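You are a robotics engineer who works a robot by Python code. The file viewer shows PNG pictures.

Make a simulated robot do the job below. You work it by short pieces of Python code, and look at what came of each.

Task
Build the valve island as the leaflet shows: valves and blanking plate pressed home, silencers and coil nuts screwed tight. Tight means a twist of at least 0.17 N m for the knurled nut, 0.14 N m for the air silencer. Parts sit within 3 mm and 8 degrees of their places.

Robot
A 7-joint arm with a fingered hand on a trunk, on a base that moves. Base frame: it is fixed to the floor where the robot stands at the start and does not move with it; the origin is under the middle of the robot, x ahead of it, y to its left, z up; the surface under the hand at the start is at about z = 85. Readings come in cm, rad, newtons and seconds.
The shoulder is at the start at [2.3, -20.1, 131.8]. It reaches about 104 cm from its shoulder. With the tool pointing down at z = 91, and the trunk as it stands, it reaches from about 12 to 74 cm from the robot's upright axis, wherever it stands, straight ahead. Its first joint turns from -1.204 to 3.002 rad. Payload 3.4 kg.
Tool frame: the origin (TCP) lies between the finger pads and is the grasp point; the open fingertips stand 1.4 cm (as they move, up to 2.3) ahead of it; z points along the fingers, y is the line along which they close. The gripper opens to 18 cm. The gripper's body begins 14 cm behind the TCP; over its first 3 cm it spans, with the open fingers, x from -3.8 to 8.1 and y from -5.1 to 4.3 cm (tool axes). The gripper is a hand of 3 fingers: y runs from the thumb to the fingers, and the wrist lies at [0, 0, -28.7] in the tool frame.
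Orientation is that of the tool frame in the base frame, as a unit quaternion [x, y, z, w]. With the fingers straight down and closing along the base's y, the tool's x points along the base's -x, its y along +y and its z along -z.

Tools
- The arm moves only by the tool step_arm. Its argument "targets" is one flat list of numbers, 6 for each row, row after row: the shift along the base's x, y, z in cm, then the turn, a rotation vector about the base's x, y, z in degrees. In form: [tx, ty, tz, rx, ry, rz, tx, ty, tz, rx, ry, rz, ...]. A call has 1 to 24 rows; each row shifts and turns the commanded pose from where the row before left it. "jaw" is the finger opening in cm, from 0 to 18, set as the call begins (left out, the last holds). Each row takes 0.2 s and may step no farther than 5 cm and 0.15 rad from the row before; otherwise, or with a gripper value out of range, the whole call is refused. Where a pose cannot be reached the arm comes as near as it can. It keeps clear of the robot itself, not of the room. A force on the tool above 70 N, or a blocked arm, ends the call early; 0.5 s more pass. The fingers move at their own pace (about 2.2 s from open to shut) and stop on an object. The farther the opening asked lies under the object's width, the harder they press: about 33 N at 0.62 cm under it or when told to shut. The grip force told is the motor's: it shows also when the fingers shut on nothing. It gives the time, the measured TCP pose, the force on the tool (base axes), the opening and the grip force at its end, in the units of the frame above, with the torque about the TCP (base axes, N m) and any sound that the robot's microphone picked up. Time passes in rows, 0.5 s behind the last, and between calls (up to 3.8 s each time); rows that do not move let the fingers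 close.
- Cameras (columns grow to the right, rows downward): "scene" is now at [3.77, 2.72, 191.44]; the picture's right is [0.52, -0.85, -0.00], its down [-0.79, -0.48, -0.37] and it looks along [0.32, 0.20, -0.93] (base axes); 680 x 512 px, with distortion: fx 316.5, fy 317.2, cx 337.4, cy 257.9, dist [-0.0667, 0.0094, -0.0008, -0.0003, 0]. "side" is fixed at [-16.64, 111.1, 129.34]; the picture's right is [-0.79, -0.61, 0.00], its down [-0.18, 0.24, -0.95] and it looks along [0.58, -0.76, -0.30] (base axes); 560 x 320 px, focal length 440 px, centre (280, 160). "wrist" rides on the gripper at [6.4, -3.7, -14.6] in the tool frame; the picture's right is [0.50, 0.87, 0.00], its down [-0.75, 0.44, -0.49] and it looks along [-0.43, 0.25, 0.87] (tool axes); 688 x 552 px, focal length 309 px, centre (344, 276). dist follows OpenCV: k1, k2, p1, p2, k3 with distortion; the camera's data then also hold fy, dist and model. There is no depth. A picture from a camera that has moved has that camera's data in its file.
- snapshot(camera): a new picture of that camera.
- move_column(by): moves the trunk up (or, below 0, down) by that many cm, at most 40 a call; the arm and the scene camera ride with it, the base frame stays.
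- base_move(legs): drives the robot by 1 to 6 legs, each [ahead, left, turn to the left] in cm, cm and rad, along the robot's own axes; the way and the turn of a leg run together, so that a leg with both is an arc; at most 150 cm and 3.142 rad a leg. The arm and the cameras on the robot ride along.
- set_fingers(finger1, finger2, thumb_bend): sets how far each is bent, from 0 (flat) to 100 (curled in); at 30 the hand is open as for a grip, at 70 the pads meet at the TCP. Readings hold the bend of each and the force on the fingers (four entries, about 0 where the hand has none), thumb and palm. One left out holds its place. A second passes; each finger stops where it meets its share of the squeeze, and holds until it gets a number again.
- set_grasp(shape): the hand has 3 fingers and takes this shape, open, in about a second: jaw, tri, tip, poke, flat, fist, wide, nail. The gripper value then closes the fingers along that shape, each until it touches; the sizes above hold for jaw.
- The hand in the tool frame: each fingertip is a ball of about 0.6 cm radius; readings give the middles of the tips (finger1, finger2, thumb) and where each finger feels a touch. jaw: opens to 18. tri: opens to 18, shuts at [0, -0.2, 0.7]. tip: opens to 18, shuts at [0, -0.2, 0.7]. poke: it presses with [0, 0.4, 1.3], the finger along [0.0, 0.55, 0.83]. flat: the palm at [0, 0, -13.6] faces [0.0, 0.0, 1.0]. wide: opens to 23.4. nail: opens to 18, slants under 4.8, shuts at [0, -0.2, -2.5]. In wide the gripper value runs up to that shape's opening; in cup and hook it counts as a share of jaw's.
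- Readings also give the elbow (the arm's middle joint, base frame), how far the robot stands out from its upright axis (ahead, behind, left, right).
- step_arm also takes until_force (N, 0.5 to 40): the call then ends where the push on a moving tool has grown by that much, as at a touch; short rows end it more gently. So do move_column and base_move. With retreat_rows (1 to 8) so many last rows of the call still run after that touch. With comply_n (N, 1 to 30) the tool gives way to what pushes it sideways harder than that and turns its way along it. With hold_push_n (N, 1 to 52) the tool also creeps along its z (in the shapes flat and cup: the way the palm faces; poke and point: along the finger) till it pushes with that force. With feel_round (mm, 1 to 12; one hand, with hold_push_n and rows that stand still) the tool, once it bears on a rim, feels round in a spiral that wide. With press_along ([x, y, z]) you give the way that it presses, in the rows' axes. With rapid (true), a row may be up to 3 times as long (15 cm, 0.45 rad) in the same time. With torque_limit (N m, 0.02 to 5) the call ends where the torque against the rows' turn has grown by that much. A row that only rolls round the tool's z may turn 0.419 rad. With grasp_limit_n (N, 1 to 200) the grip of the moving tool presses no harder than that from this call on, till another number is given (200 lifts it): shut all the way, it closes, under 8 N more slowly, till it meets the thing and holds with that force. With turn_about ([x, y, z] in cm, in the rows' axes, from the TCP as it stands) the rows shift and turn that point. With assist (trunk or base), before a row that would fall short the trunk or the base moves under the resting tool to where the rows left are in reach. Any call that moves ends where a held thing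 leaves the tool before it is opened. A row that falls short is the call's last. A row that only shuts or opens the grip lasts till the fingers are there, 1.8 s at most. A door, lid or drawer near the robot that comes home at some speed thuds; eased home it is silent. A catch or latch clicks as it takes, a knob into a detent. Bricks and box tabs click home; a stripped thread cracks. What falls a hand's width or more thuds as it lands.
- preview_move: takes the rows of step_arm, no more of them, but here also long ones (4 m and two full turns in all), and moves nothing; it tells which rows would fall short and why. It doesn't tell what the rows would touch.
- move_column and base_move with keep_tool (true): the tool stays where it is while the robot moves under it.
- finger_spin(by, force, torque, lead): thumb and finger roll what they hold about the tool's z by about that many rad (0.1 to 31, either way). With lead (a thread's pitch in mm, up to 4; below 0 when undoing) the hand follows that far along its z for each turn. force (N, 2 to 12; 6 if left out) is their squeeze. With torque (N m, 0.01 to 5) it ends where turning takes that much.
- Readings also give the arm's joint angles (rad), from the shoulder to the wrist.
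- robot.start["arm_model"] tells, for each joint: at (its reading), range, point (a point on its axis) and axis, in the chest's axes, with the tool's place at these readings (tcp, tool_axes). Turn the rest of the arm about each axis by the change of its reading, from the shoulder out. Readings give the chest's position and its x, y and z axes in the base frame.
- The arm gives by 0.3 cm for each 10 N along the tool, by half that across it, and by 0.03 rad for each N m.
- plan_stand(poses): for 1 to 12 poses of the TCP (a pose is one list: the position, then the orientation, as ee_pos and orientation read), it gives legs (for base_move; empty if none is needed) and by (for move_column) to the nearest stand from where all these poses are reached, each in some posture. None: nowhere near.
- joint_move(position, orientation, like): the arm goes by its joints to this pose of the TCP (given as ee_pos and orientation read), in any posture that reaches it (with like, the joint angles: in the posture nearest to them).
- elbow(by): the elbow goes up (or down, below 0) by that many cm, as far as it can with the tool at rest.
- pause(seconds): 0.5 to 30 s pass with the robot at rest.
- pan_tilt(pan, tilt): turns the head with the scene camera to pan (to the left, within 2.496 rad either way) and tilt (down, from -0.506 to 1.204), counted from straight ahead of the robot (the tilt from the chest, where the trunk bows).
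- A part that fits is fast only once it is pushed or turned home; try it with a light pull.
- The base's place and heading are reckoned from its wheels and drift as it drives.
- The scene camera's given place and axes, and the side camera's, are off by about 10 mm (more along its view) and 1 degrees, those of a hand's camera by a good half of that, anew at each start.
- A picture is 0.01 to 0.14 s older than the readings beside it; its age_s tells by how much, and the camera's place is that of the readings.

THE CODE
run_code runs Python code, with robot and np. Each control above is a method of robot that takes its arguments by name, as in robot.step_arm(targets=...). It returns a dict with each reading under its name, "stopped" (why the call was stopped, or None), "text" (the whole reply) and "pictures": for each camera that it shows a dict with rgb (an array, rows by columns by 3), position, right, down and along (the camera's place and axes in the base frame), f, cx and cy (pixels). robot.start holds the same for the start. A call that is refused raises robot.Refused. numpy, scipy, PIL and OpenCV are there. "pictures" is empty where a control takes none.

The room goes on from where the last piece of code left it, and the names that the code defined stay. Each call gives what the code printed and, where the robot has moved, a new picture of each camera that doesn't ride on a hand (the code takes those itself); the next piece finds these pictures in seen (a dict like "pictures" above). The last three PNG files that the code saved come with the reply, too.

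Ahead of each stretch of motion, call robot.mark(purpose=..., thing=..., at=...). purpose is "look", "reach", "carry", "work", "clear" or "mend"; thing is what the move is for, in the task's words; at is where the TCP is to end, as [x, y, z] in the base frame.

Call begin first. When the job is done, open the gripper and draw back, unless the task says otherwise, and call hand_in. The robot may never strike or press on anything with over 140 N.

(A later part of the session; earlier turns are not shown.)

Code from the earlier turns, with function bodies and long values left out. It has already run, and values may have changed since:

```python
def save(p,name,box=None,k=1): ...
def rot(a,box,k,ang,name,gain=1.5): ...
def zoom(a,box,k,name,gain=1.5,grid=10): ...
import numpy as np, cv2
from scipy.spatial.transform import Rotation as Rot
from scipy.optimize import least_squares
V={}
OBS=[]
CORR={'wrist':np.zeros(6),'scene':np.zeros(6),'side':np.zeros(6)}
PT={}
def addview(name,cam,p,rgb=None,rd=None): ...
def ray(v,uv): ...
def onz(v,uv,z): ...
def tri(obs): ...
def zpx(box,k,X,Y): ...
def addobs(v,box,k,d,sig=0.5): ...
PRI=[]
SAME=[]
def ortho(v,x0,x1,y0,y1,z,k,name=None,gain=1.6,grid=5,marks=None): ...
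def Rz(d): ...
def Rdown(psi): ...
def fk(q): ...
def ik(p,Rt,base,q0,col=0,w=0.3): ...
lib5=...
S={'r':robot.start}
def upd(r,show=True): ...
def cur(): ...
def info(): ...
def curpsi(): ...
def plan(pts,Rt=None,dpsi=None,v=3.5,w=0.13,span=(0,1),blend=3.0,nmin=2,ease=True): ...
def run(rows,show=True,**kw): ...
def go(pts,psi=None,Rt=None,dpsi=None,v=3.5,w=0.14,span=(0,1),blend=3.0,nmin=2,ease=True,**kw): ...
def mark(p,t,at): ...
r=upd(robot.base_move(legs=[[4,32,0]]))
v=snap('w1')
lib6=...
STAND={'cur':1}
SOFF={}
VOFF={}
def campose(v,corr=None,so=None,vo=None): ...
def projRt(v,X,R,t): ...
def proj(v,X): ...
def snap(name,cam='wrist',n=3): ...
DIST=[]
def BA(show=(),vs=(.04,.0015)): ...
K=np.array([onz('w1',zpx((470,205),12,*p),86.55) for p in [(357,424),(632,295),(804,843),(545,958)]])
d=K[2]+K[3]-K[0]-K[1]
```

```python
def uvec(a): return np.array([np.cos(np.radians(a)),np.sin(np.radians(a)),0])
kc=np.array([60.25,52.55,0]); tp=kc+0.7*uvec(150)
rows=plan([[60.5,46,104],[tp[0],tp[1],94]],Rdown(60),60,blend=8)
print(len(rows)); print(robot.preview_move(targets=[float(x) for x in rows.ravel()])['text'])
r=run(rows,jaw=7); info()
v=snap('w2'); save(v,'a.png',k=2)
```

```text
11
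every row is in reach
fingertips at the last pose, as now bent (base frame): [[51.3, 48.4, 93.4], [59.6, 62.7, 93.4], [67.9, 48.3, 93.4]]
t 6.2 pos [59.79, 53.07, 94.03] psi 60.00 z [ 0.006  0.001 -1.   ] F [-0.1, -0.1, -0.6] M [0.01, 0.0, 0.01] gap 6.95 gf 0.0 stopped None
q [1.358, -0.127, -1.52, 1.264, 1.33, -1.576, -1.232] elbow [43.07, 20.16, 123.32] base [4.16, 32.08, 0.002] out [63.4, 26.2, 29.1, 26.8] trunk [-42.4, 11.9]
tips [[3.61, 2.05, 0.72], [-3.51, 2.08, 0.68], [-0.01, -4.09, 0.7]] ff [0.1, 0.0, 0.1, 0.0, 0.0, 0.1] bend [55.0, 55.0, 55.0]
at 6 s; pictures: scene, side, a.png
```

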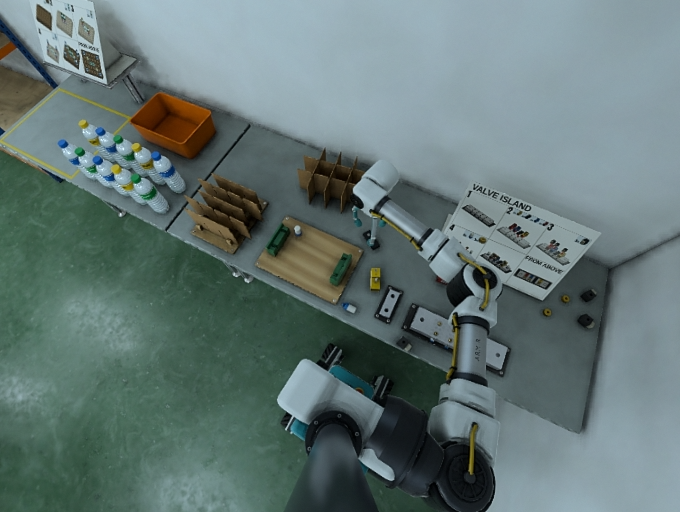

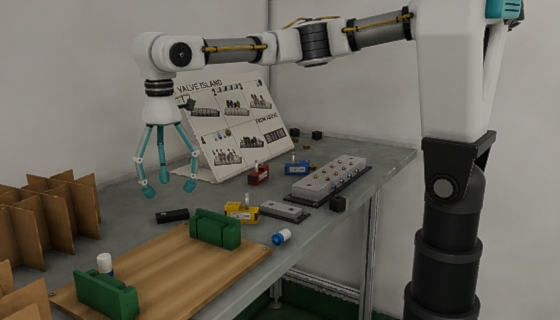

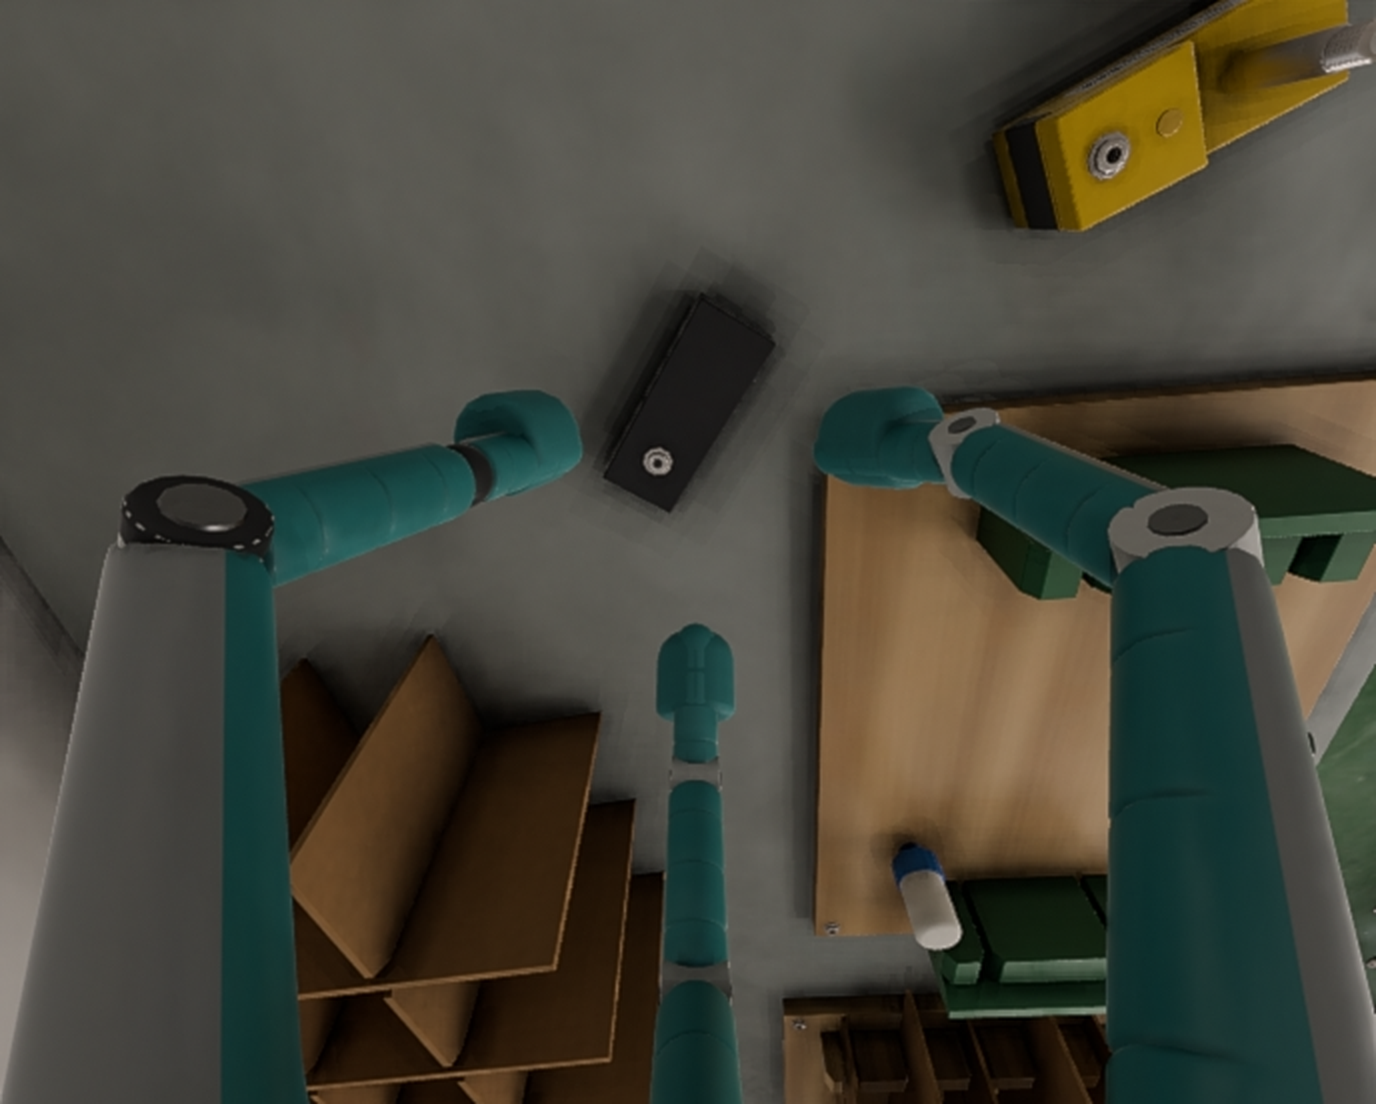

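```python
snap('s2','scene'); snap('d2','side')
zoom(V['w2'],(285,135,405,270),9,'a.png',3)
zoom(V['w2'],(490,0,688,125),7,'b.png',2)
zoom(V['d2'],(125,140,215,230),12,'c.png',1.7)
for t in S['r']['fingertips']:
    p,R=cur(); print(proj('d2',p+R@np.array(t)),proj('w2',p+R@np.array(t)))
```

```text
[186.889 188.484] [414.325 218.133]
[154.225 193.114] [344.755 316.2  ]
[166.127 181.698] [274.708 219.275]
at 6 s; pictures: a.png, b.png, c.png
```

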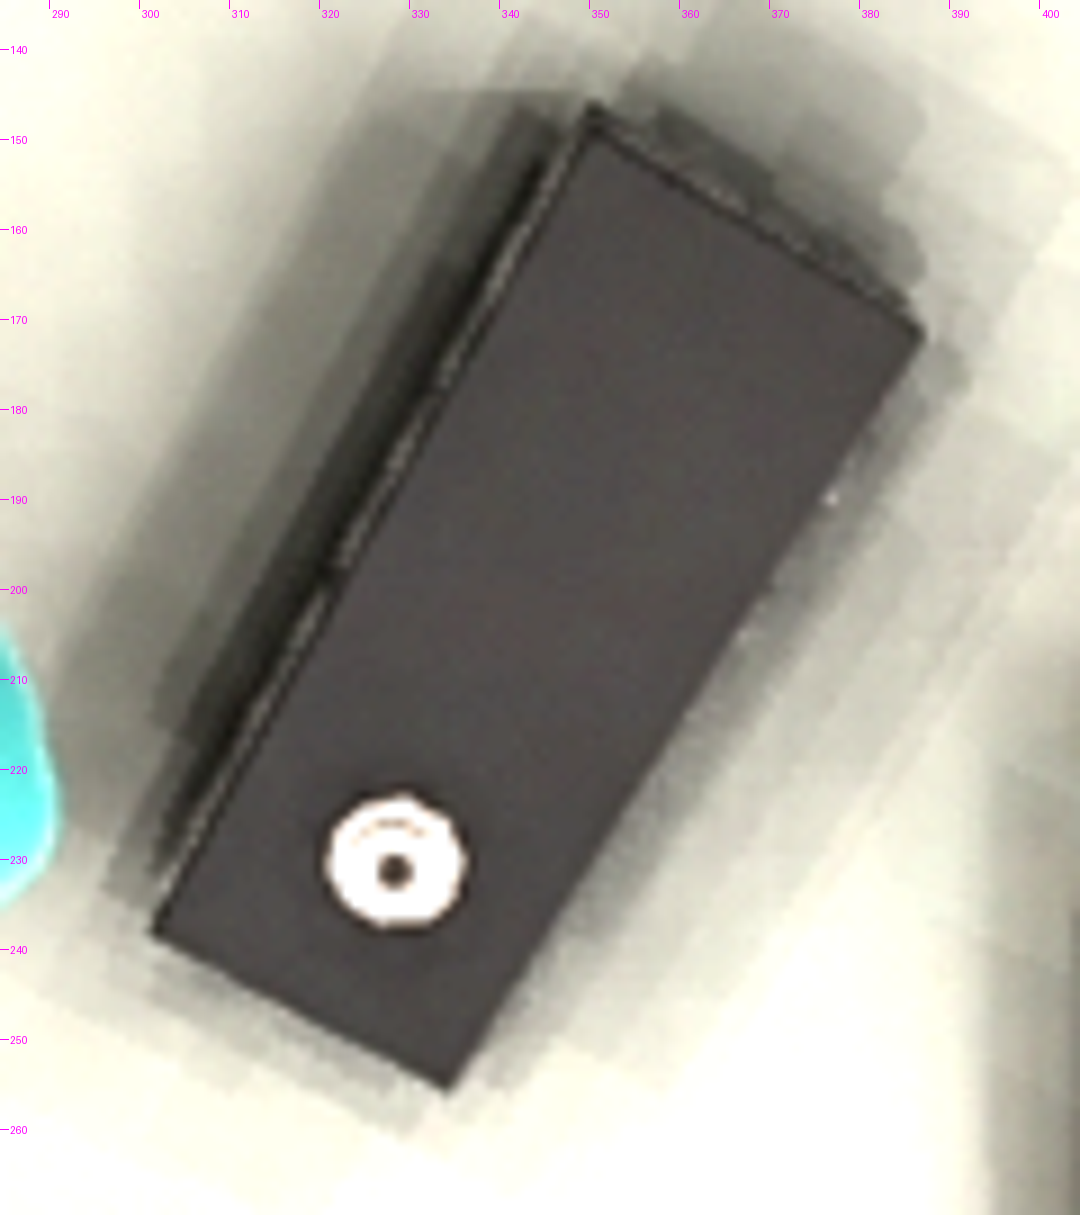

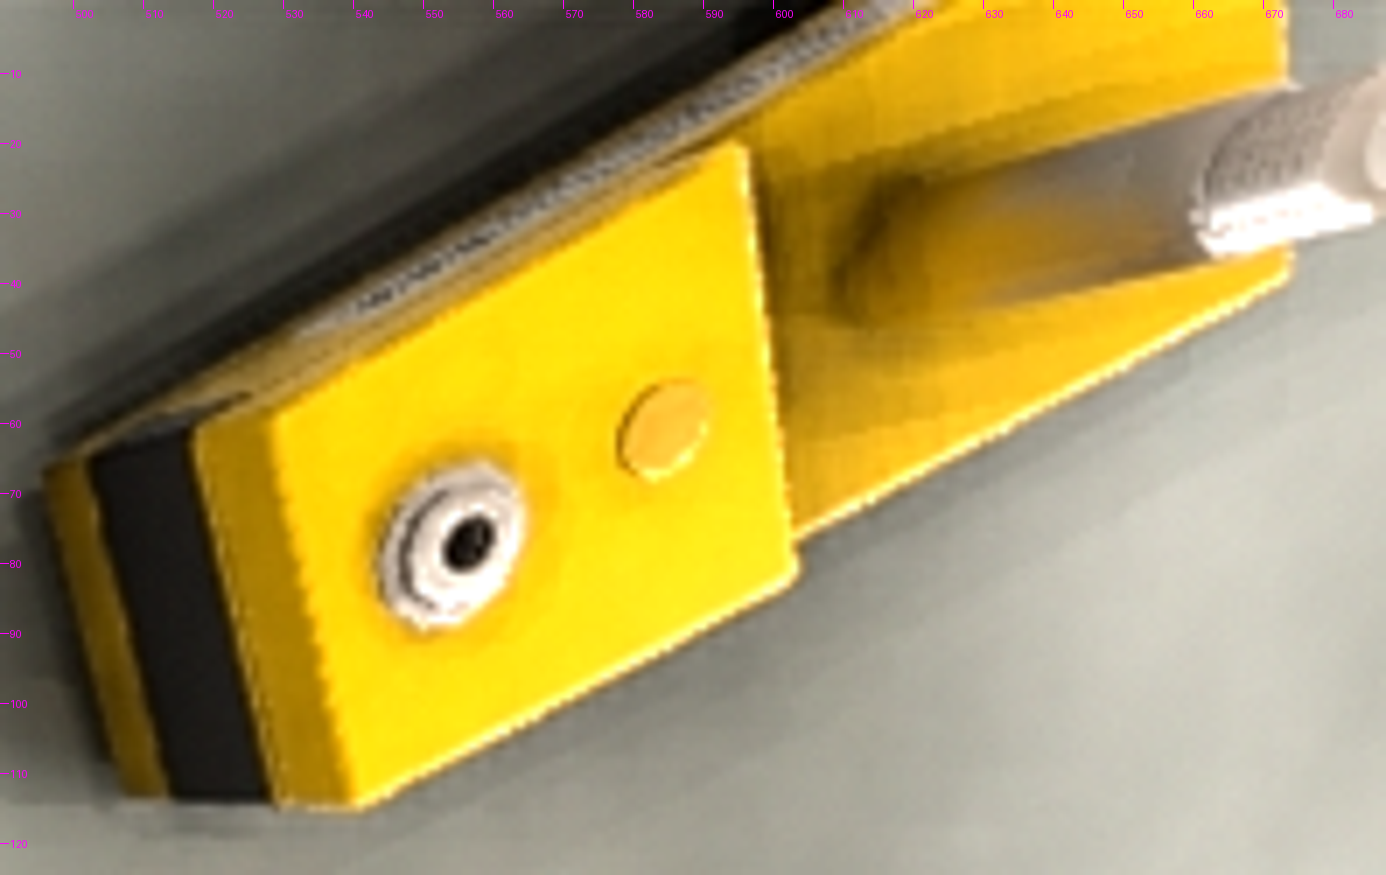

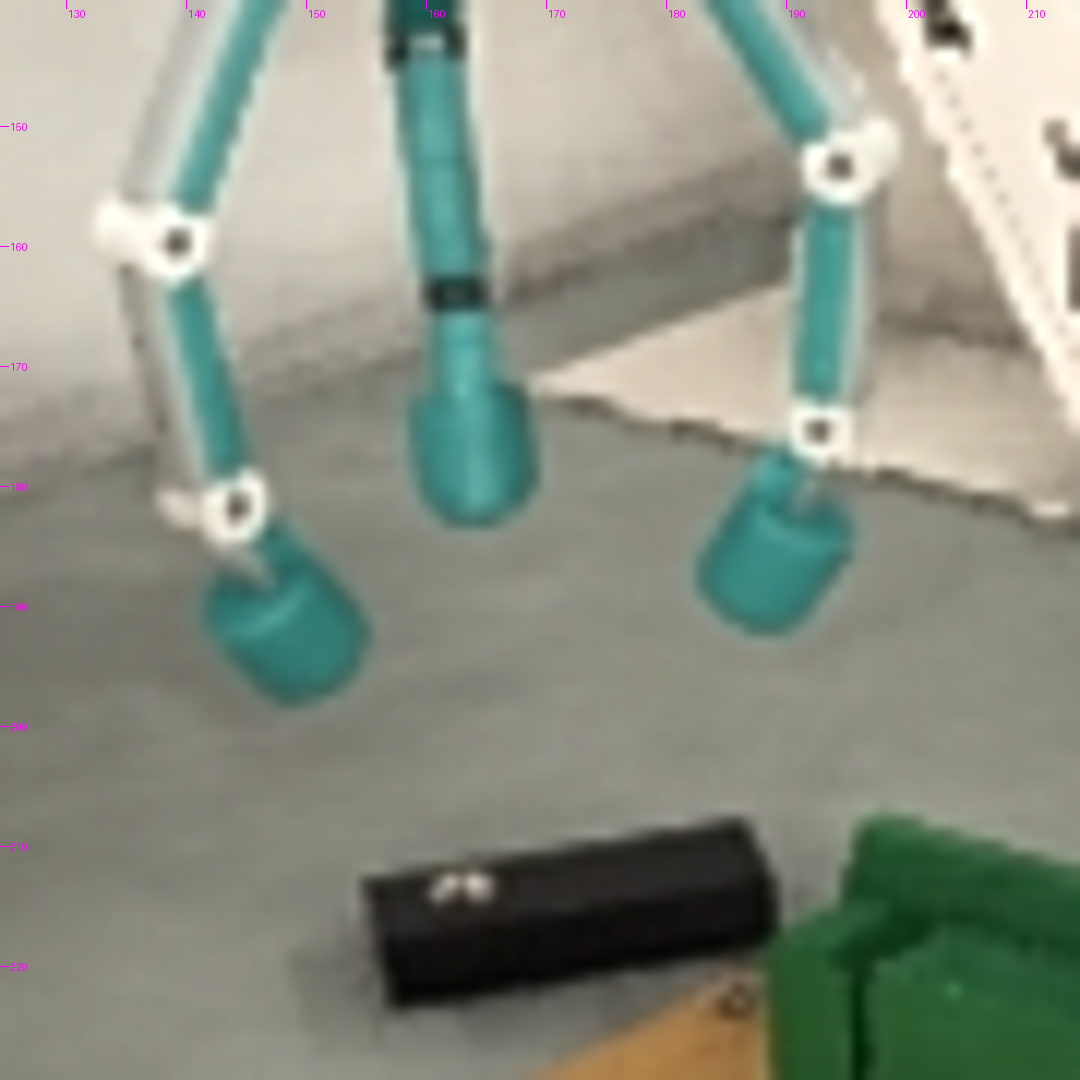

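```python
addobs('w2',(285,135),9,dict(kscrew=(394,871),kc1=(594,126),kc2=(926,338),kc3=(449,1093),kc4=(152,933)),.3)
addobs('w2',(490,0),7,dict(yscrew=(468,545),yled=(665,428)),.3)
addobs('w2',(0,0),2,dict(silA=(939,934)),1)
SAME.append(['kc1','kc2','kc3','kc4']); SAME.append(['yled','rled','bled']); SAME.append(['yscrew','rscrew','bscrew'])
BA(['kscrew','kc1','kc2','kc3','kc4','yscrew','yled','ystem','silA','s3f','s3b','hL'])
K=np.array([PT['kc%d'%i] for i in (1,2,3,4)]); print(K.mean(0),np.linalg.norm(K-np.roll(K,1,0),axis=1)); d=K[2]+K[3]-K[0]-K[1]; print(np.degrees(np.arctan2(d[1],d[0])))
print('bottom',tri([('w1',zpx((470,205),12,293,376)),('w2',zpx((285,135),9,590,102))]))
```

```text
wrist [-0.14  -0.212 -0.019  0.004 -0.003 -0.005] sd [0.19  0.232 0.363 0.004 0.004 0.004] stands {0: array([-0.15 ,  0.194,  0.003])} cost 14.6
kscrew [61.201 54.01  87.037] [0.18 0.18 0.46] [('s0', 0.2), ('d0', 0.3), ('w1', 0.3), ('w2', 0.1)]
kc1 [59.621 48.337 86.773] [0.17 0.15 0.45] [('w1', 0.3), ('w2', 0.1)]
kc2 [57.123 49.809 86.768] [0.16 0.15 0.45] [('w1', 0.6), ('w2', 0.3)]
kc3 [60.799 56.136 86.767] [0.18 0.19 0.46] [('w1', 0.3), ('w2', 0.2)]
kc4 [63.278 54.679 86.774] [0.2  0.19 0.46] [('w1', 0.3), ('w2', 0.1)]
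yscrew [49.011 44.554 89.397] [0.12 0.12 0.43] [('s0', 0.2), ('d0', 0.2), ('w2', 0.0)]
yled [47.704 43.82  89.201] [0.11 0.12 0.43] [('w1', 0.1), ('w2', 0.0)]
ystem [45.59  42.636 92.016] [0.11 0.12 0.43] [('s0', 0.3), ('d0', 0.3), ('w1', 0.1)]
silA [47.83  76.618 91.308] [0.22 0.28 0.43] [('s0', 0.2), ('d0', 0.1), ('w2', 0.3)]
s3f [40.809  7.161 89.326] [0.18 0.22 0.43] [('w0', 0.0), ('s0', 0.1), ('d0', 0.2)]
s3b [44.425  7.457 89.327] [0.18 0.21 0.43] [('w0', 0.0), ('s0', 0.0), ('d0', 0.2)]
hL [41.906 22.953 88.742] [0.13 0.18 0.44] [('w0', 0.1), ('s0', 0.3), ('d0', 0.2)]
[60.205 52.24  86.77 ] [7.32  2.9   7.318 2.875]
59.93752982194755
bottom [59.654 48.329 85.372]
at 6 s; pictures: none, as the robot has not moved
```

```python
kc=np.array([60.2,52.24,0]); tp=kc+0.7*uvec(150)
go([[tp[0],tp[1],88.2]],psi=60,v=2.5,jaw=6.2)
r=go([[tp[0],tp[1],86.6]],v=0.3,ease=False,until_force=3); print(r['text'])
snap('w3'); snap('d3','side'); zoom(V['d3'],(135,180,215,240),14,'a.png',1.7); zoom(V['w3'],(200,120,500,400),4,'b.png',2)
```

```text
t 7.5 pos [59.61, 52.69, 88.43] psi 60.00 z [-0.003 -0.002 -1.   ] F [-0.6, 0.0, 1.0] M [0.01, -0.05, 0.02] gap 6.13 gf 0.1 stopped None
t 9.4 pos [59.46, 52.58, 86.42] psi 60.00 z [-0.003 -0.002 -1.   ] F [0.1, -1.3, 0.8] M [0.02, -0.02, -0.01] gap 6.13 gf 0.0 stopped None
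time: 9.4
ee_pos: [59.46, 52.58, 86.42]
orientation: [-0.5, 0.866, 0.0, -0.002]
wrist_force: [0.1, -1.3, 0.8]
moment: [0.02, -0.02, -0.01]
finger_gap: 6.13
grasp_force: 0.0
shape: jaw
bend: [56.0, 56.0, 56.0]
finger forces: [0.1, 0.7, 0.0, 0.0, 0.0, 0.0]
fingertips: [[3.12, 1.79, 0.82], [-3.28, 1.81, 0.8], [-0.02, -3.68, 0.71]]
touch: [-, [-3.31, 1.86, 1.57], -]
joint angles: [1.265, -0.14, -1.6, 1.192, 1.274, -1.473, -1.267]
elbow: [41.87, 20.48, 119.98]
joints allow a turn about the tool's z of: [4.712, -1.745]
trunk travel left (down, up): [-42.4, 11.9]
robot x, y, heading: [4.16, 32.08, 0.002]
stands out: [63.0, 26.2, 28.4, 26.8]
chest position: [4.59, 31.99, 131.61]
chest axes: [[0.9999, -0.0007, -0.0124], [0.0007, 1.0, 0.0008], [0.0124, -0.0008, 0.9999]]
head pan, tilt: [0.548, 1.187]
at 9 s; pictures: scene, side, a.png, b.png
```

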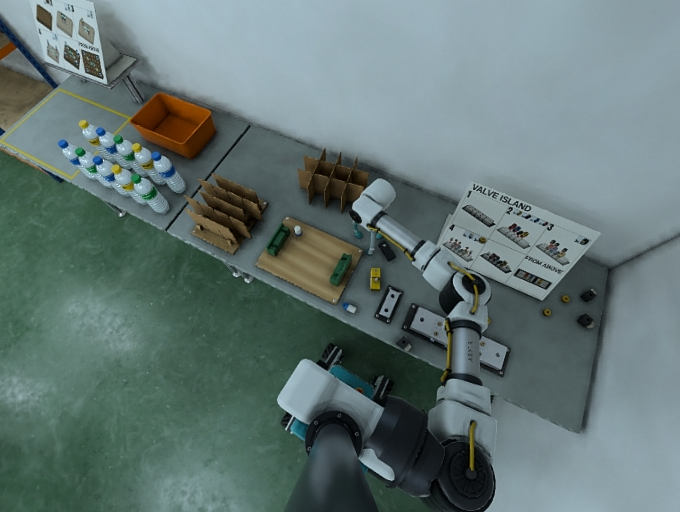

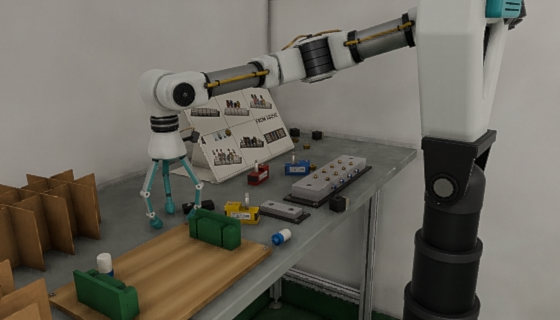

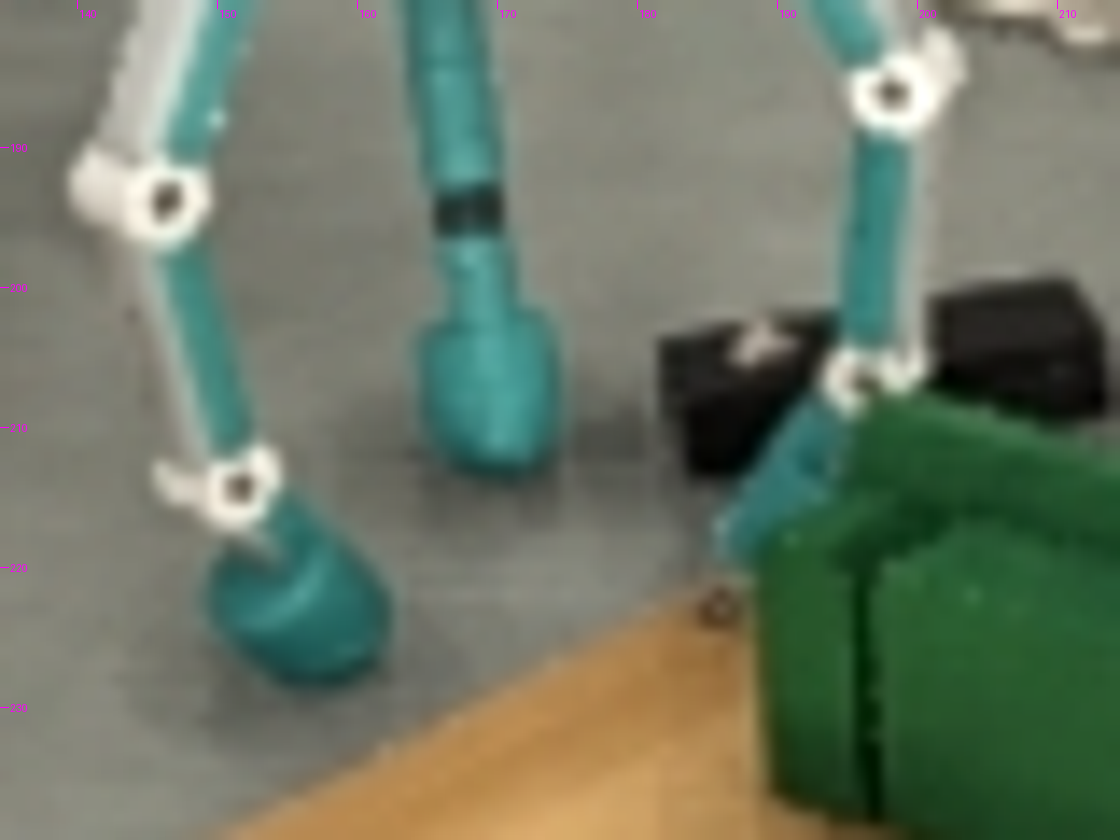

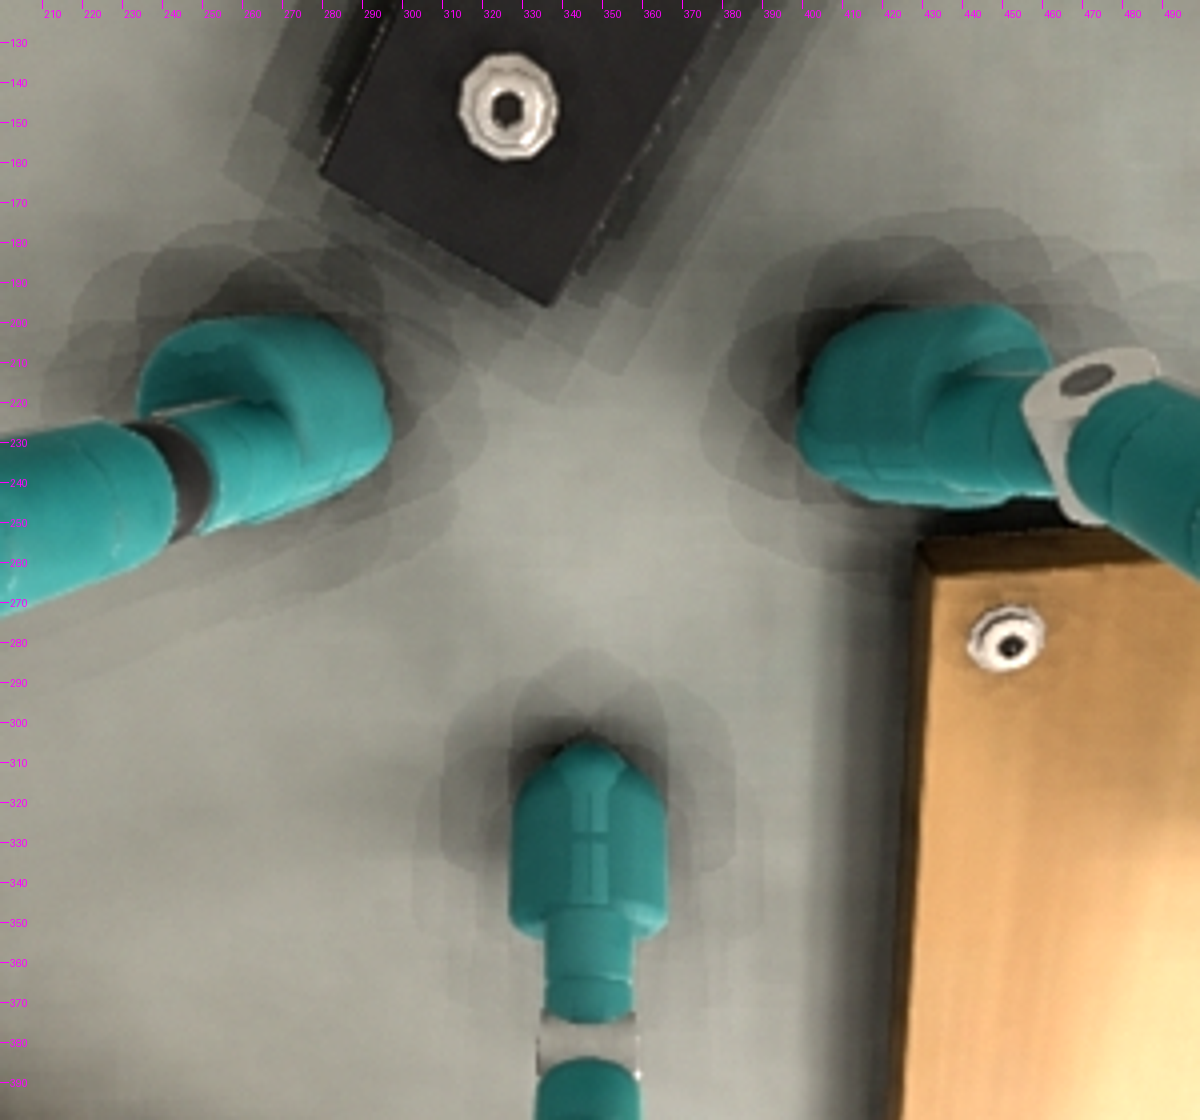

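```python
snap('s3','scene')
zoom(V['w3'],(240,0,500,220),5,'a.png',2.5)
a=V['s2']['rgb'].astype(float); b=V['s3']['rgb'].astype(float)
im=np.vstack([a[200:380,250:620],b[200:380,250:620]]); zoom(im,(0,0,370,360),4,'b.png',1.6,0)
save(V['w3'],'c.png',k=1.5)
```

```text
at 9 s; pictures: a.png, b.png, c.png
```

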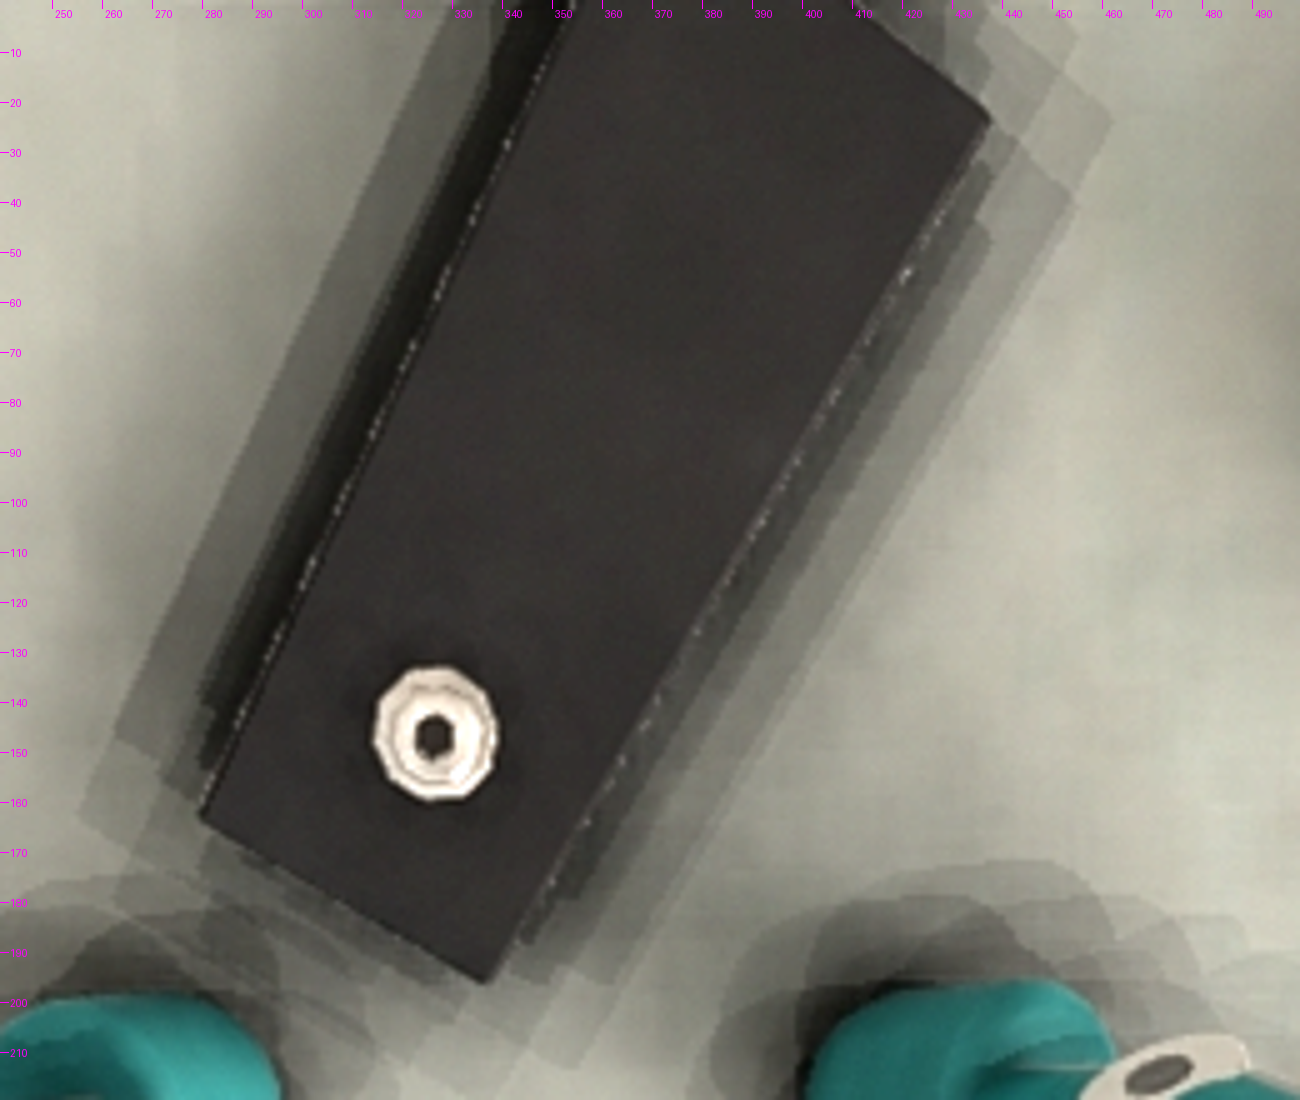

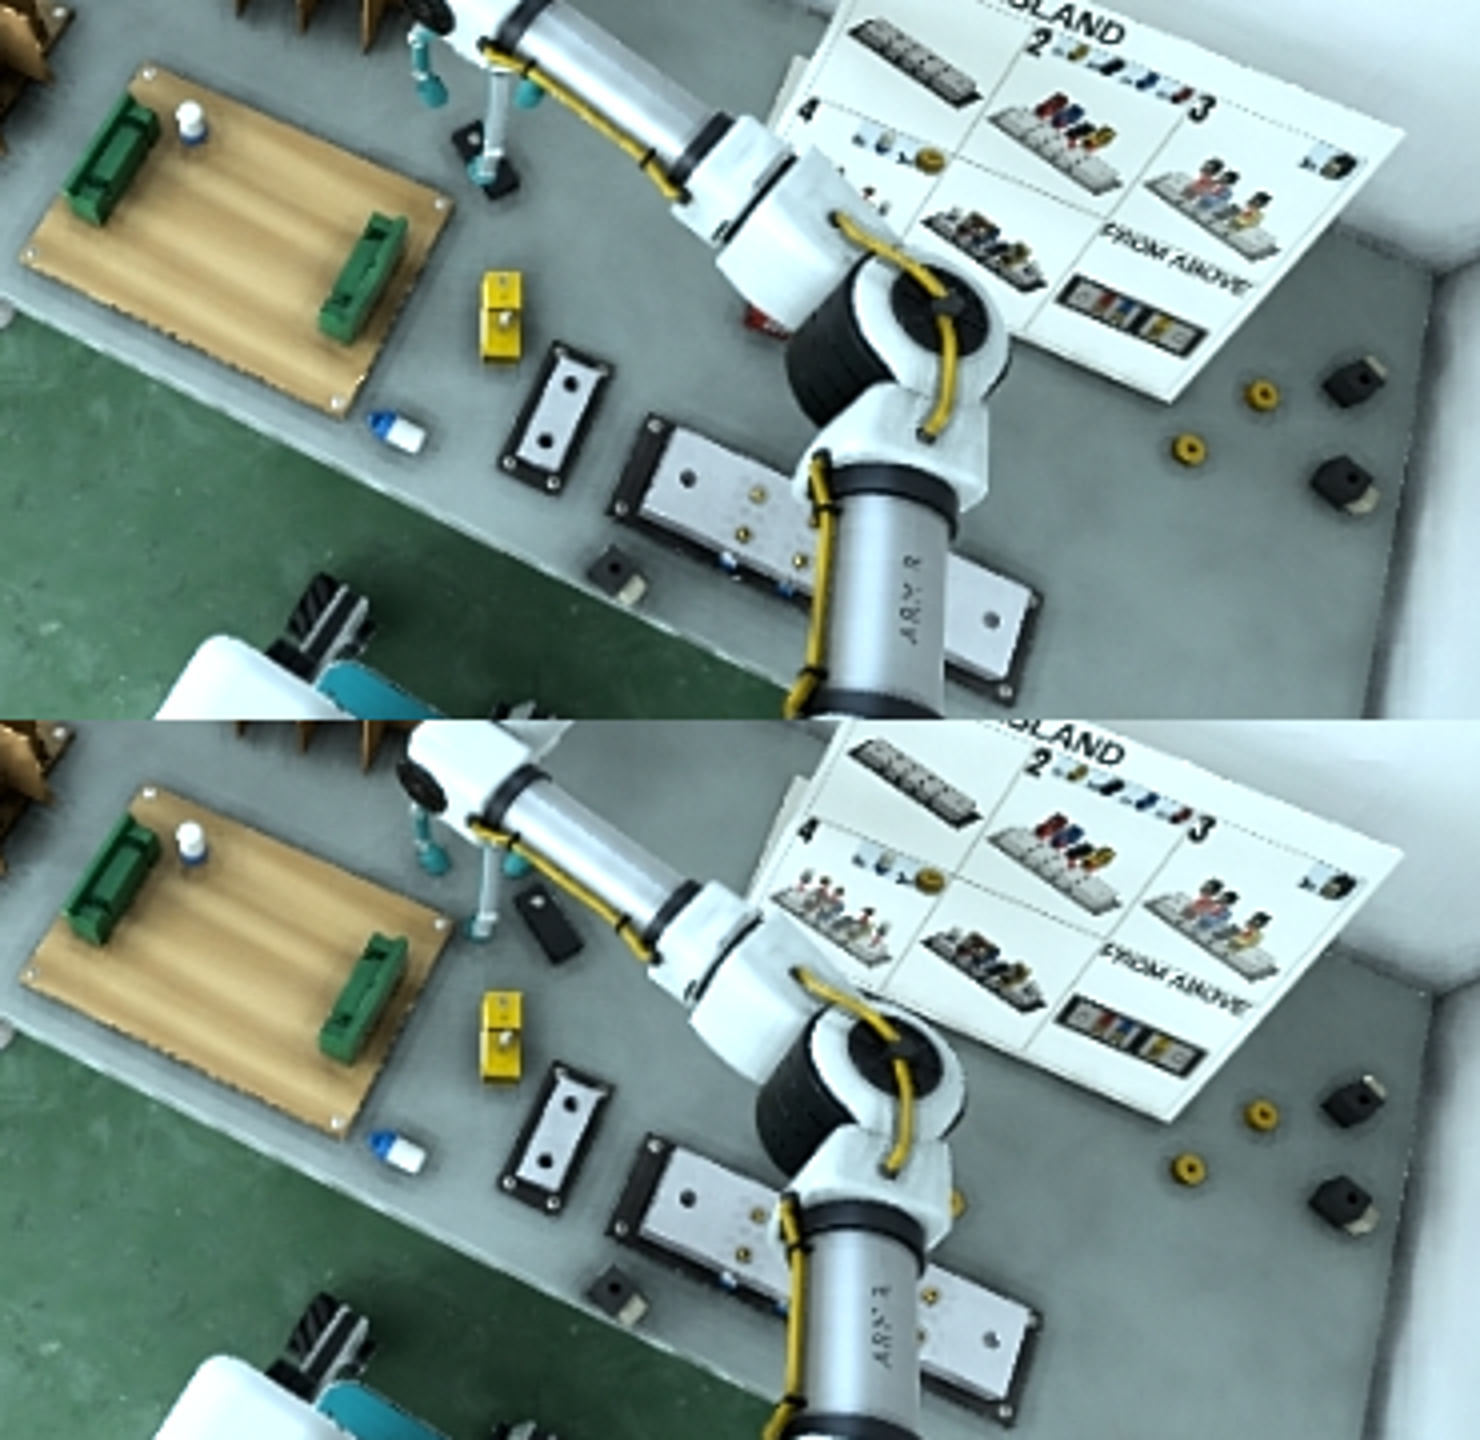

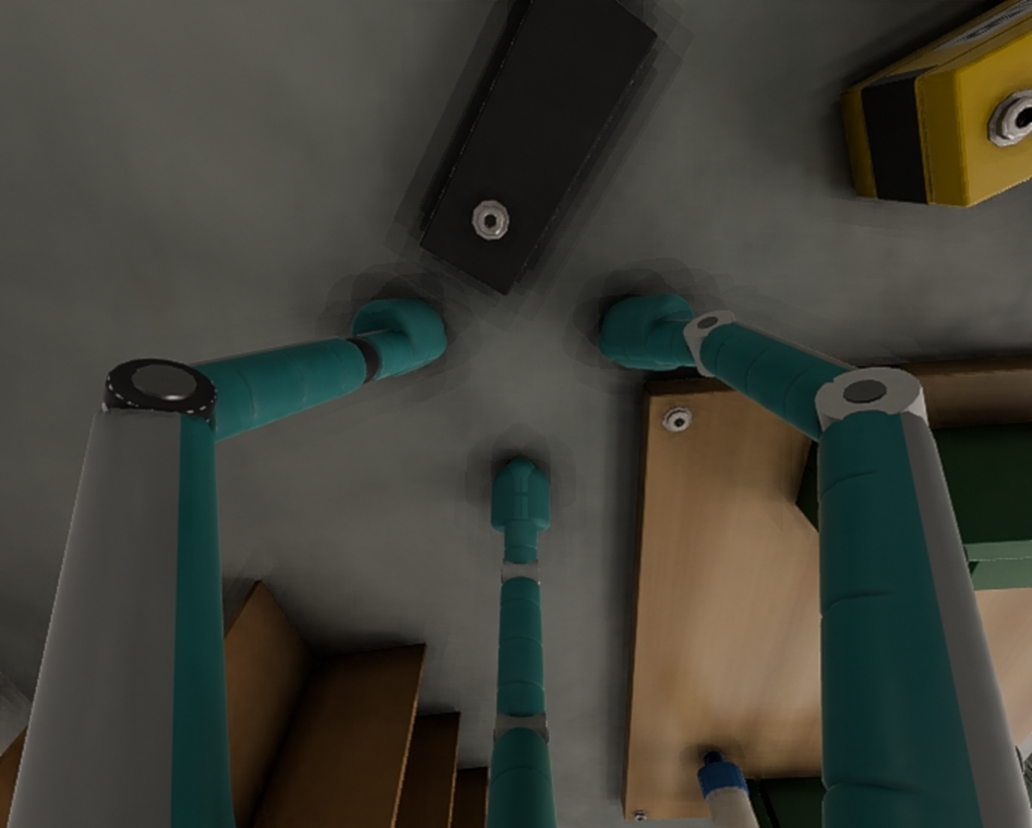

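```python
addobs('w1',(470,205),12,dict(kb1=(293,376)),.4); addobs('w2',(285,135),9,dict(kb1=(590,102)),.4)
addobs('w3',(0,0),1.5,dict(yscrew=(1025,117)),.7)
addobs('w3',(200,120),4,dict(bds=(1012,647)),.3); addobs('d2',(125,140),12,dict(bds=(738,1000)),.7)
addobs('w3',(0,0),1.5,dict(bds2=(640,817)),.7); addobs('w2',(0,0),2,dict(bds2=(832,930)),.7)
PRI.append(('kb1',2,84.9,.1))
BA(['kscrew','kb1','kc1','kc2','kc3','kc4','yscrew','yled','ystem','silA','s3f','s3b','hL','bds','bds2','nut1','coil1'])
zt=PT['kc1'][2]
K=np.array([onz('w3',zpx((240,0),5,*p),zt) for p in [(992,120),(486,984),(199,819)]]); print(K,np.linalg.norm(K-np.roll(K,1,0),axis=1))
c=(K[0]+K[2])/2; d=K[1]-K[0]; print(c,np.degrees(np.arctan2(d[1],d[0])))
```

```text
wrist [-0.219 -0.276  0.276  0.005 -0.003 -0.005] sd [0.174 0.174 0.181 0.004 0.004 0.004] stands {0: array([-0.148,  0.095,  0.003])} cost 15.9
kscrew [61.311 54.096 86.599] [0.16 0.16 0.18] [('s0', 0.2), ('d0', 0.3), ('w1', 0.3), ('w2', 0.2)]
kb1 [59.755 48.385 84.916] [0.15 0.15 0.1 ] [('w1', 0.1), ('w2', 0.0)]
kc1 [59.726 48.392 86.335] [0.15 0.14 0.16] [('w1', 0.3), ('w2', 0.2)]
kc2 [57.214 49.871 86.33 ] [0.14 0.14 0.16] [('w1', 0.6), ('w2', 0.3)]
kc3 [60.907 56.232 86.329] [0.16 0.17 0.16] [('w1', 0.3), ('w2', 0.2)]
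kc4 [63.399 54.769 86.335] [0.17 0.17 0.16] [('w1', 0.2), ('w2', 0.1)]
yscrew [49.066 44.582 88.99 ] [0.12 0.12 0.17] [('s0', 0.2), ('d0', 0.2), ('w2', 0.1), ('w3', 0.2)]
yled [47.762 43.847 88.808] [0.1  0.11 0.16] [('w1', 0.1), ('w2', 0.0)]
ystem [45.643 42.668 91.622] [0.1  0.12 0.17] [('s0', 0.3), ('d0', 0.4), ('w1', 0.1)]
silA [47.884 76.759 90.899] [0.22 0.23 0.19] [('s0', 0.2), ('d0', 0.1), ('w2', 0.3)]
s3f [40.862  7.068 88.936] [0.17 0.19 0.19] [('w0', 0.0), ('s0', 0.1), ('d0', 0.2)]
s3b [44.49   7.366 88.936] [0.17 0.19 0.18] [('w0', 0.0), ('s0', 0.0), ('d0', 0.2)]
hL [41.955 22.906 88.347] [0.13 0.17 0.19] [('w0', 0.1), ('s0', 0.3), ('d0', 0.2)]
bds [53.907 53.693 86.154] [0.16 0.16 0.21] [('w3', 0.0), ('d2', 0.0)]
bds2 [51.407 84.202 86.546] [0.3  0.69 0.39] [('w3', 0.1), ('w2', 0.1)]
nut1 [54.124  3.012 85.959] [0.2  0.21 0.23] [('w0', 0.0), ('s0', 0.1), ('d0', 0.5)]
coil1 [32.434 24.786 87.791] [0.18 0.21 0.24] [('s0', 0.1), ('d0', 0.0)]
[[56.379 42.765 86.335]
 [60.116 49.056 86.335]
 [62.626 47.606 86.335]] [7.903 7.317 2.899]
[59.503 45.185 86.335] 59.29110570603148
at 9 s; pictures: none, as the robot has not moved
```

```python
kc=np.array([59.5,45.19,0]); tp=kc+0.7*uvec(149.3)
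mark('mend','blanking plate',[tp[0],tp[1],86.6])
p,_=cur()
go([[p[0],p[1],89.6],[tp[0],tp[1],89.6],[tp[0],tp[1],86.9]],psi=59.3,v=2,blend=1.5,jaw=6.6)
s=robot.snapshot(camera='wrist'); print(s.keys())
snap('w4'); zoom(V['w4'],(200,120,500,400),4,'b.png',2); print(V['w4']['position'])
info()
```

```text
t 11.5 pos [58.82, 45.61, 86.78] psi 59.33 z [-0.002 -0.001 -1.   ] F [0.5, 0.2, 0.4] M [0.01, 0.0, 0.0] gap 6.53 gf 0.1 stopped None
dict_keys(['stopped', 'text', 'taken', 'pictures'])
[ 58.88  38.29 101.42]
q [1.257, 0.066, -1.59, 1.445, 1.253, -1.494, -1.213] elbow [42.74, 12.72, 119.56] base [4.16, 32.08, 0.002] out [62.4, 26.2, 24.7, 27.2] trunk [-42.4, 11.9]
tips [[3.38, 1.91, 0.77], [-3.4, 1.99, 0.78], [0.03, -3.84, 0.79]] ff [0.0, 0.0, 0.0, 0.0, 0.1, 0.0] bend [56.0, 55.0, 55.0]
at 12 s; pictures: scene, side, b.png
```

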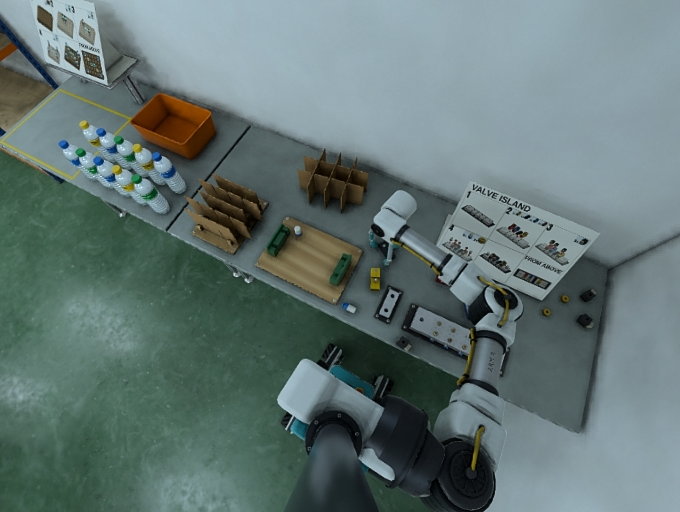

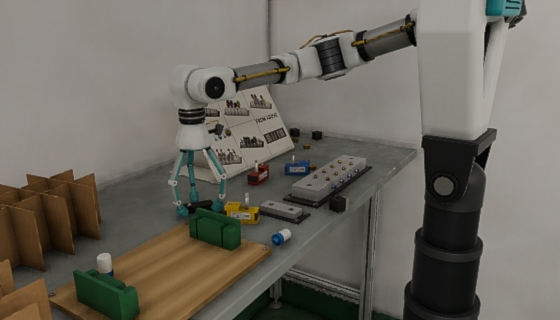

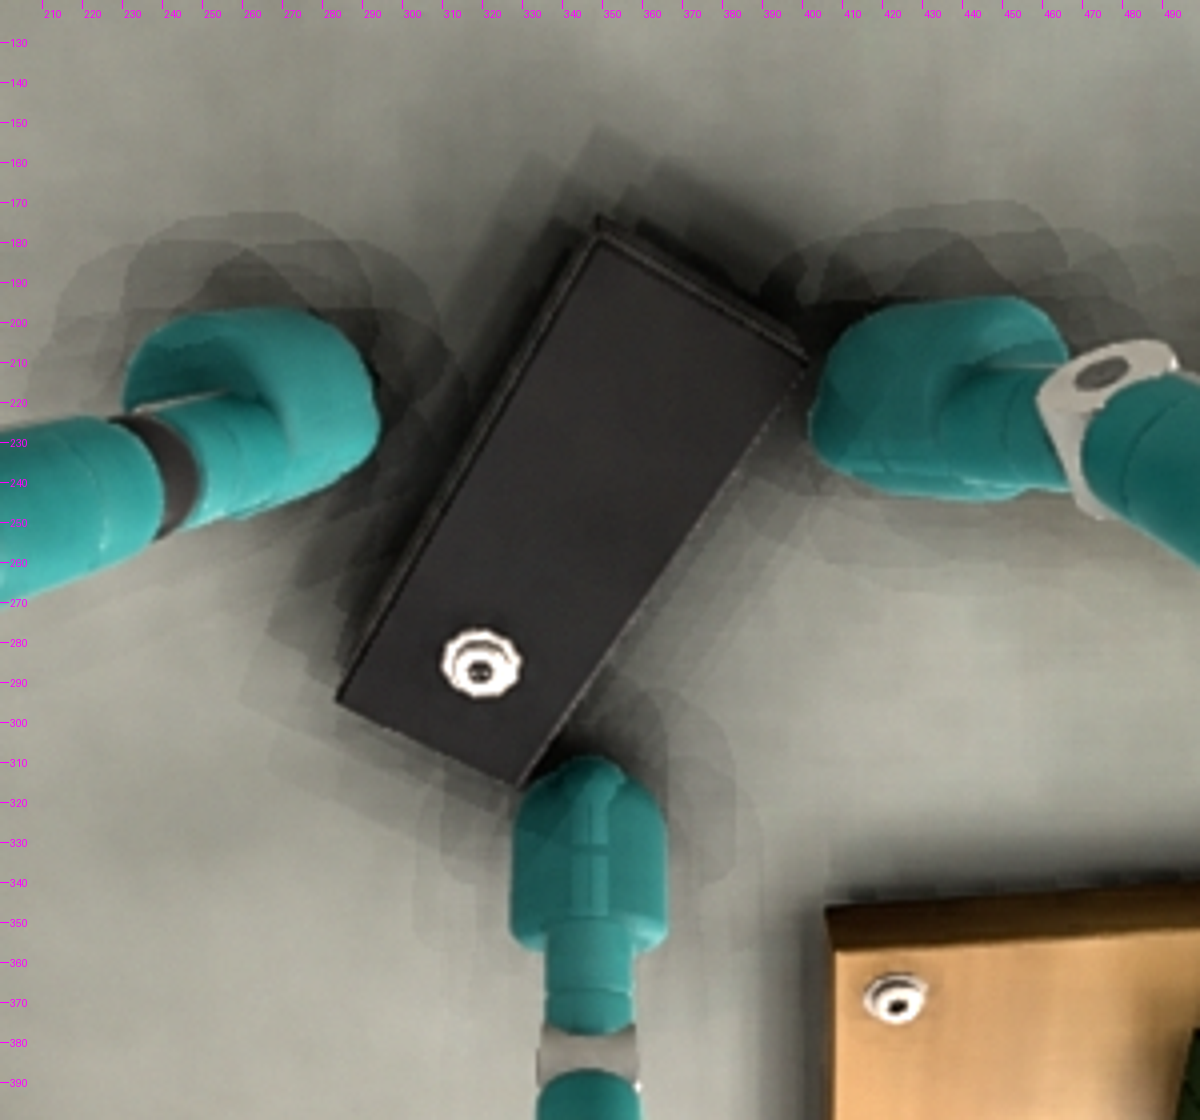

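```python
addobs('w4',(200,120),4,dict(bds=(897,1006)),.3)
mark('reach','blanking plate',[58.8,45.6,86.55])
r=run([[0,0,-0.22,0,0,0]]+[[0]*6]*3,jaw=0,grasp_limit_n=20); print(r['text'])
snap('w5'); zoom(V['w5'],(200,120,500,400),4,'b.png',2)
```

```text
t 12.9 pos [58.81, 45.67, 86.61] psi 59.33 z [-0.002 -0.001 -1.   ] F [-0.2, -0.1, -0.4] M [0.03, -0.05, -0.01] gap 3.84 gf 6.5 stopped None
time: 12.9
ee_pos: [58.81, 45.67, 86.61]
orientation: [-0.495, 0.869, 0.0, -0.001]
wrist_force: [-0.2, -0.1, -0.4]
mean force: [-0.13, 0.1, -0.08]
moment: [0.03, -0.05, -0.01]
finger_gap: 3.84
grasp_force: 6.5
shape: jaw
bend: [63.0, 61.0, 60.0]
finger forces: [1.0, 0.0, 0.1, 0.0, 1.0, 0.0]
fingertips: [[1.84, 1.09, 0.82], [-2.14, 1.33, 0.66], [-0.05, -2.86, 0.78]]
touch: [[1.82, 0.64, 0.77], -, [-0.01, -2.42, 0.81]]
joint angles: [1.253, 0.066, -1.592, 1.443, 1.25, -1.491, -1.215]
elbow: [42.45, 12.63, 119.35]
joints allow a turn about the tool's z of: [4.887, -1.745]
trunk travel left (down, up): [-42.4, 11.9]
robot x, y, heading: [4.16, 32.08, 0.002]
stands out: [62.0, 26.2, 24.7, 27.2]
chest position: [4.5, 31.97, 131.93]
chest axes: [[0.9999, -0.0007, -0.0119], [0.0007, 1.0, 0.0015], [0.0119, -0.0015, 0.9999]]
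head pan, tilt: [0.548, 1.187]
at 13 s; pictures: scene, side, b.png
```

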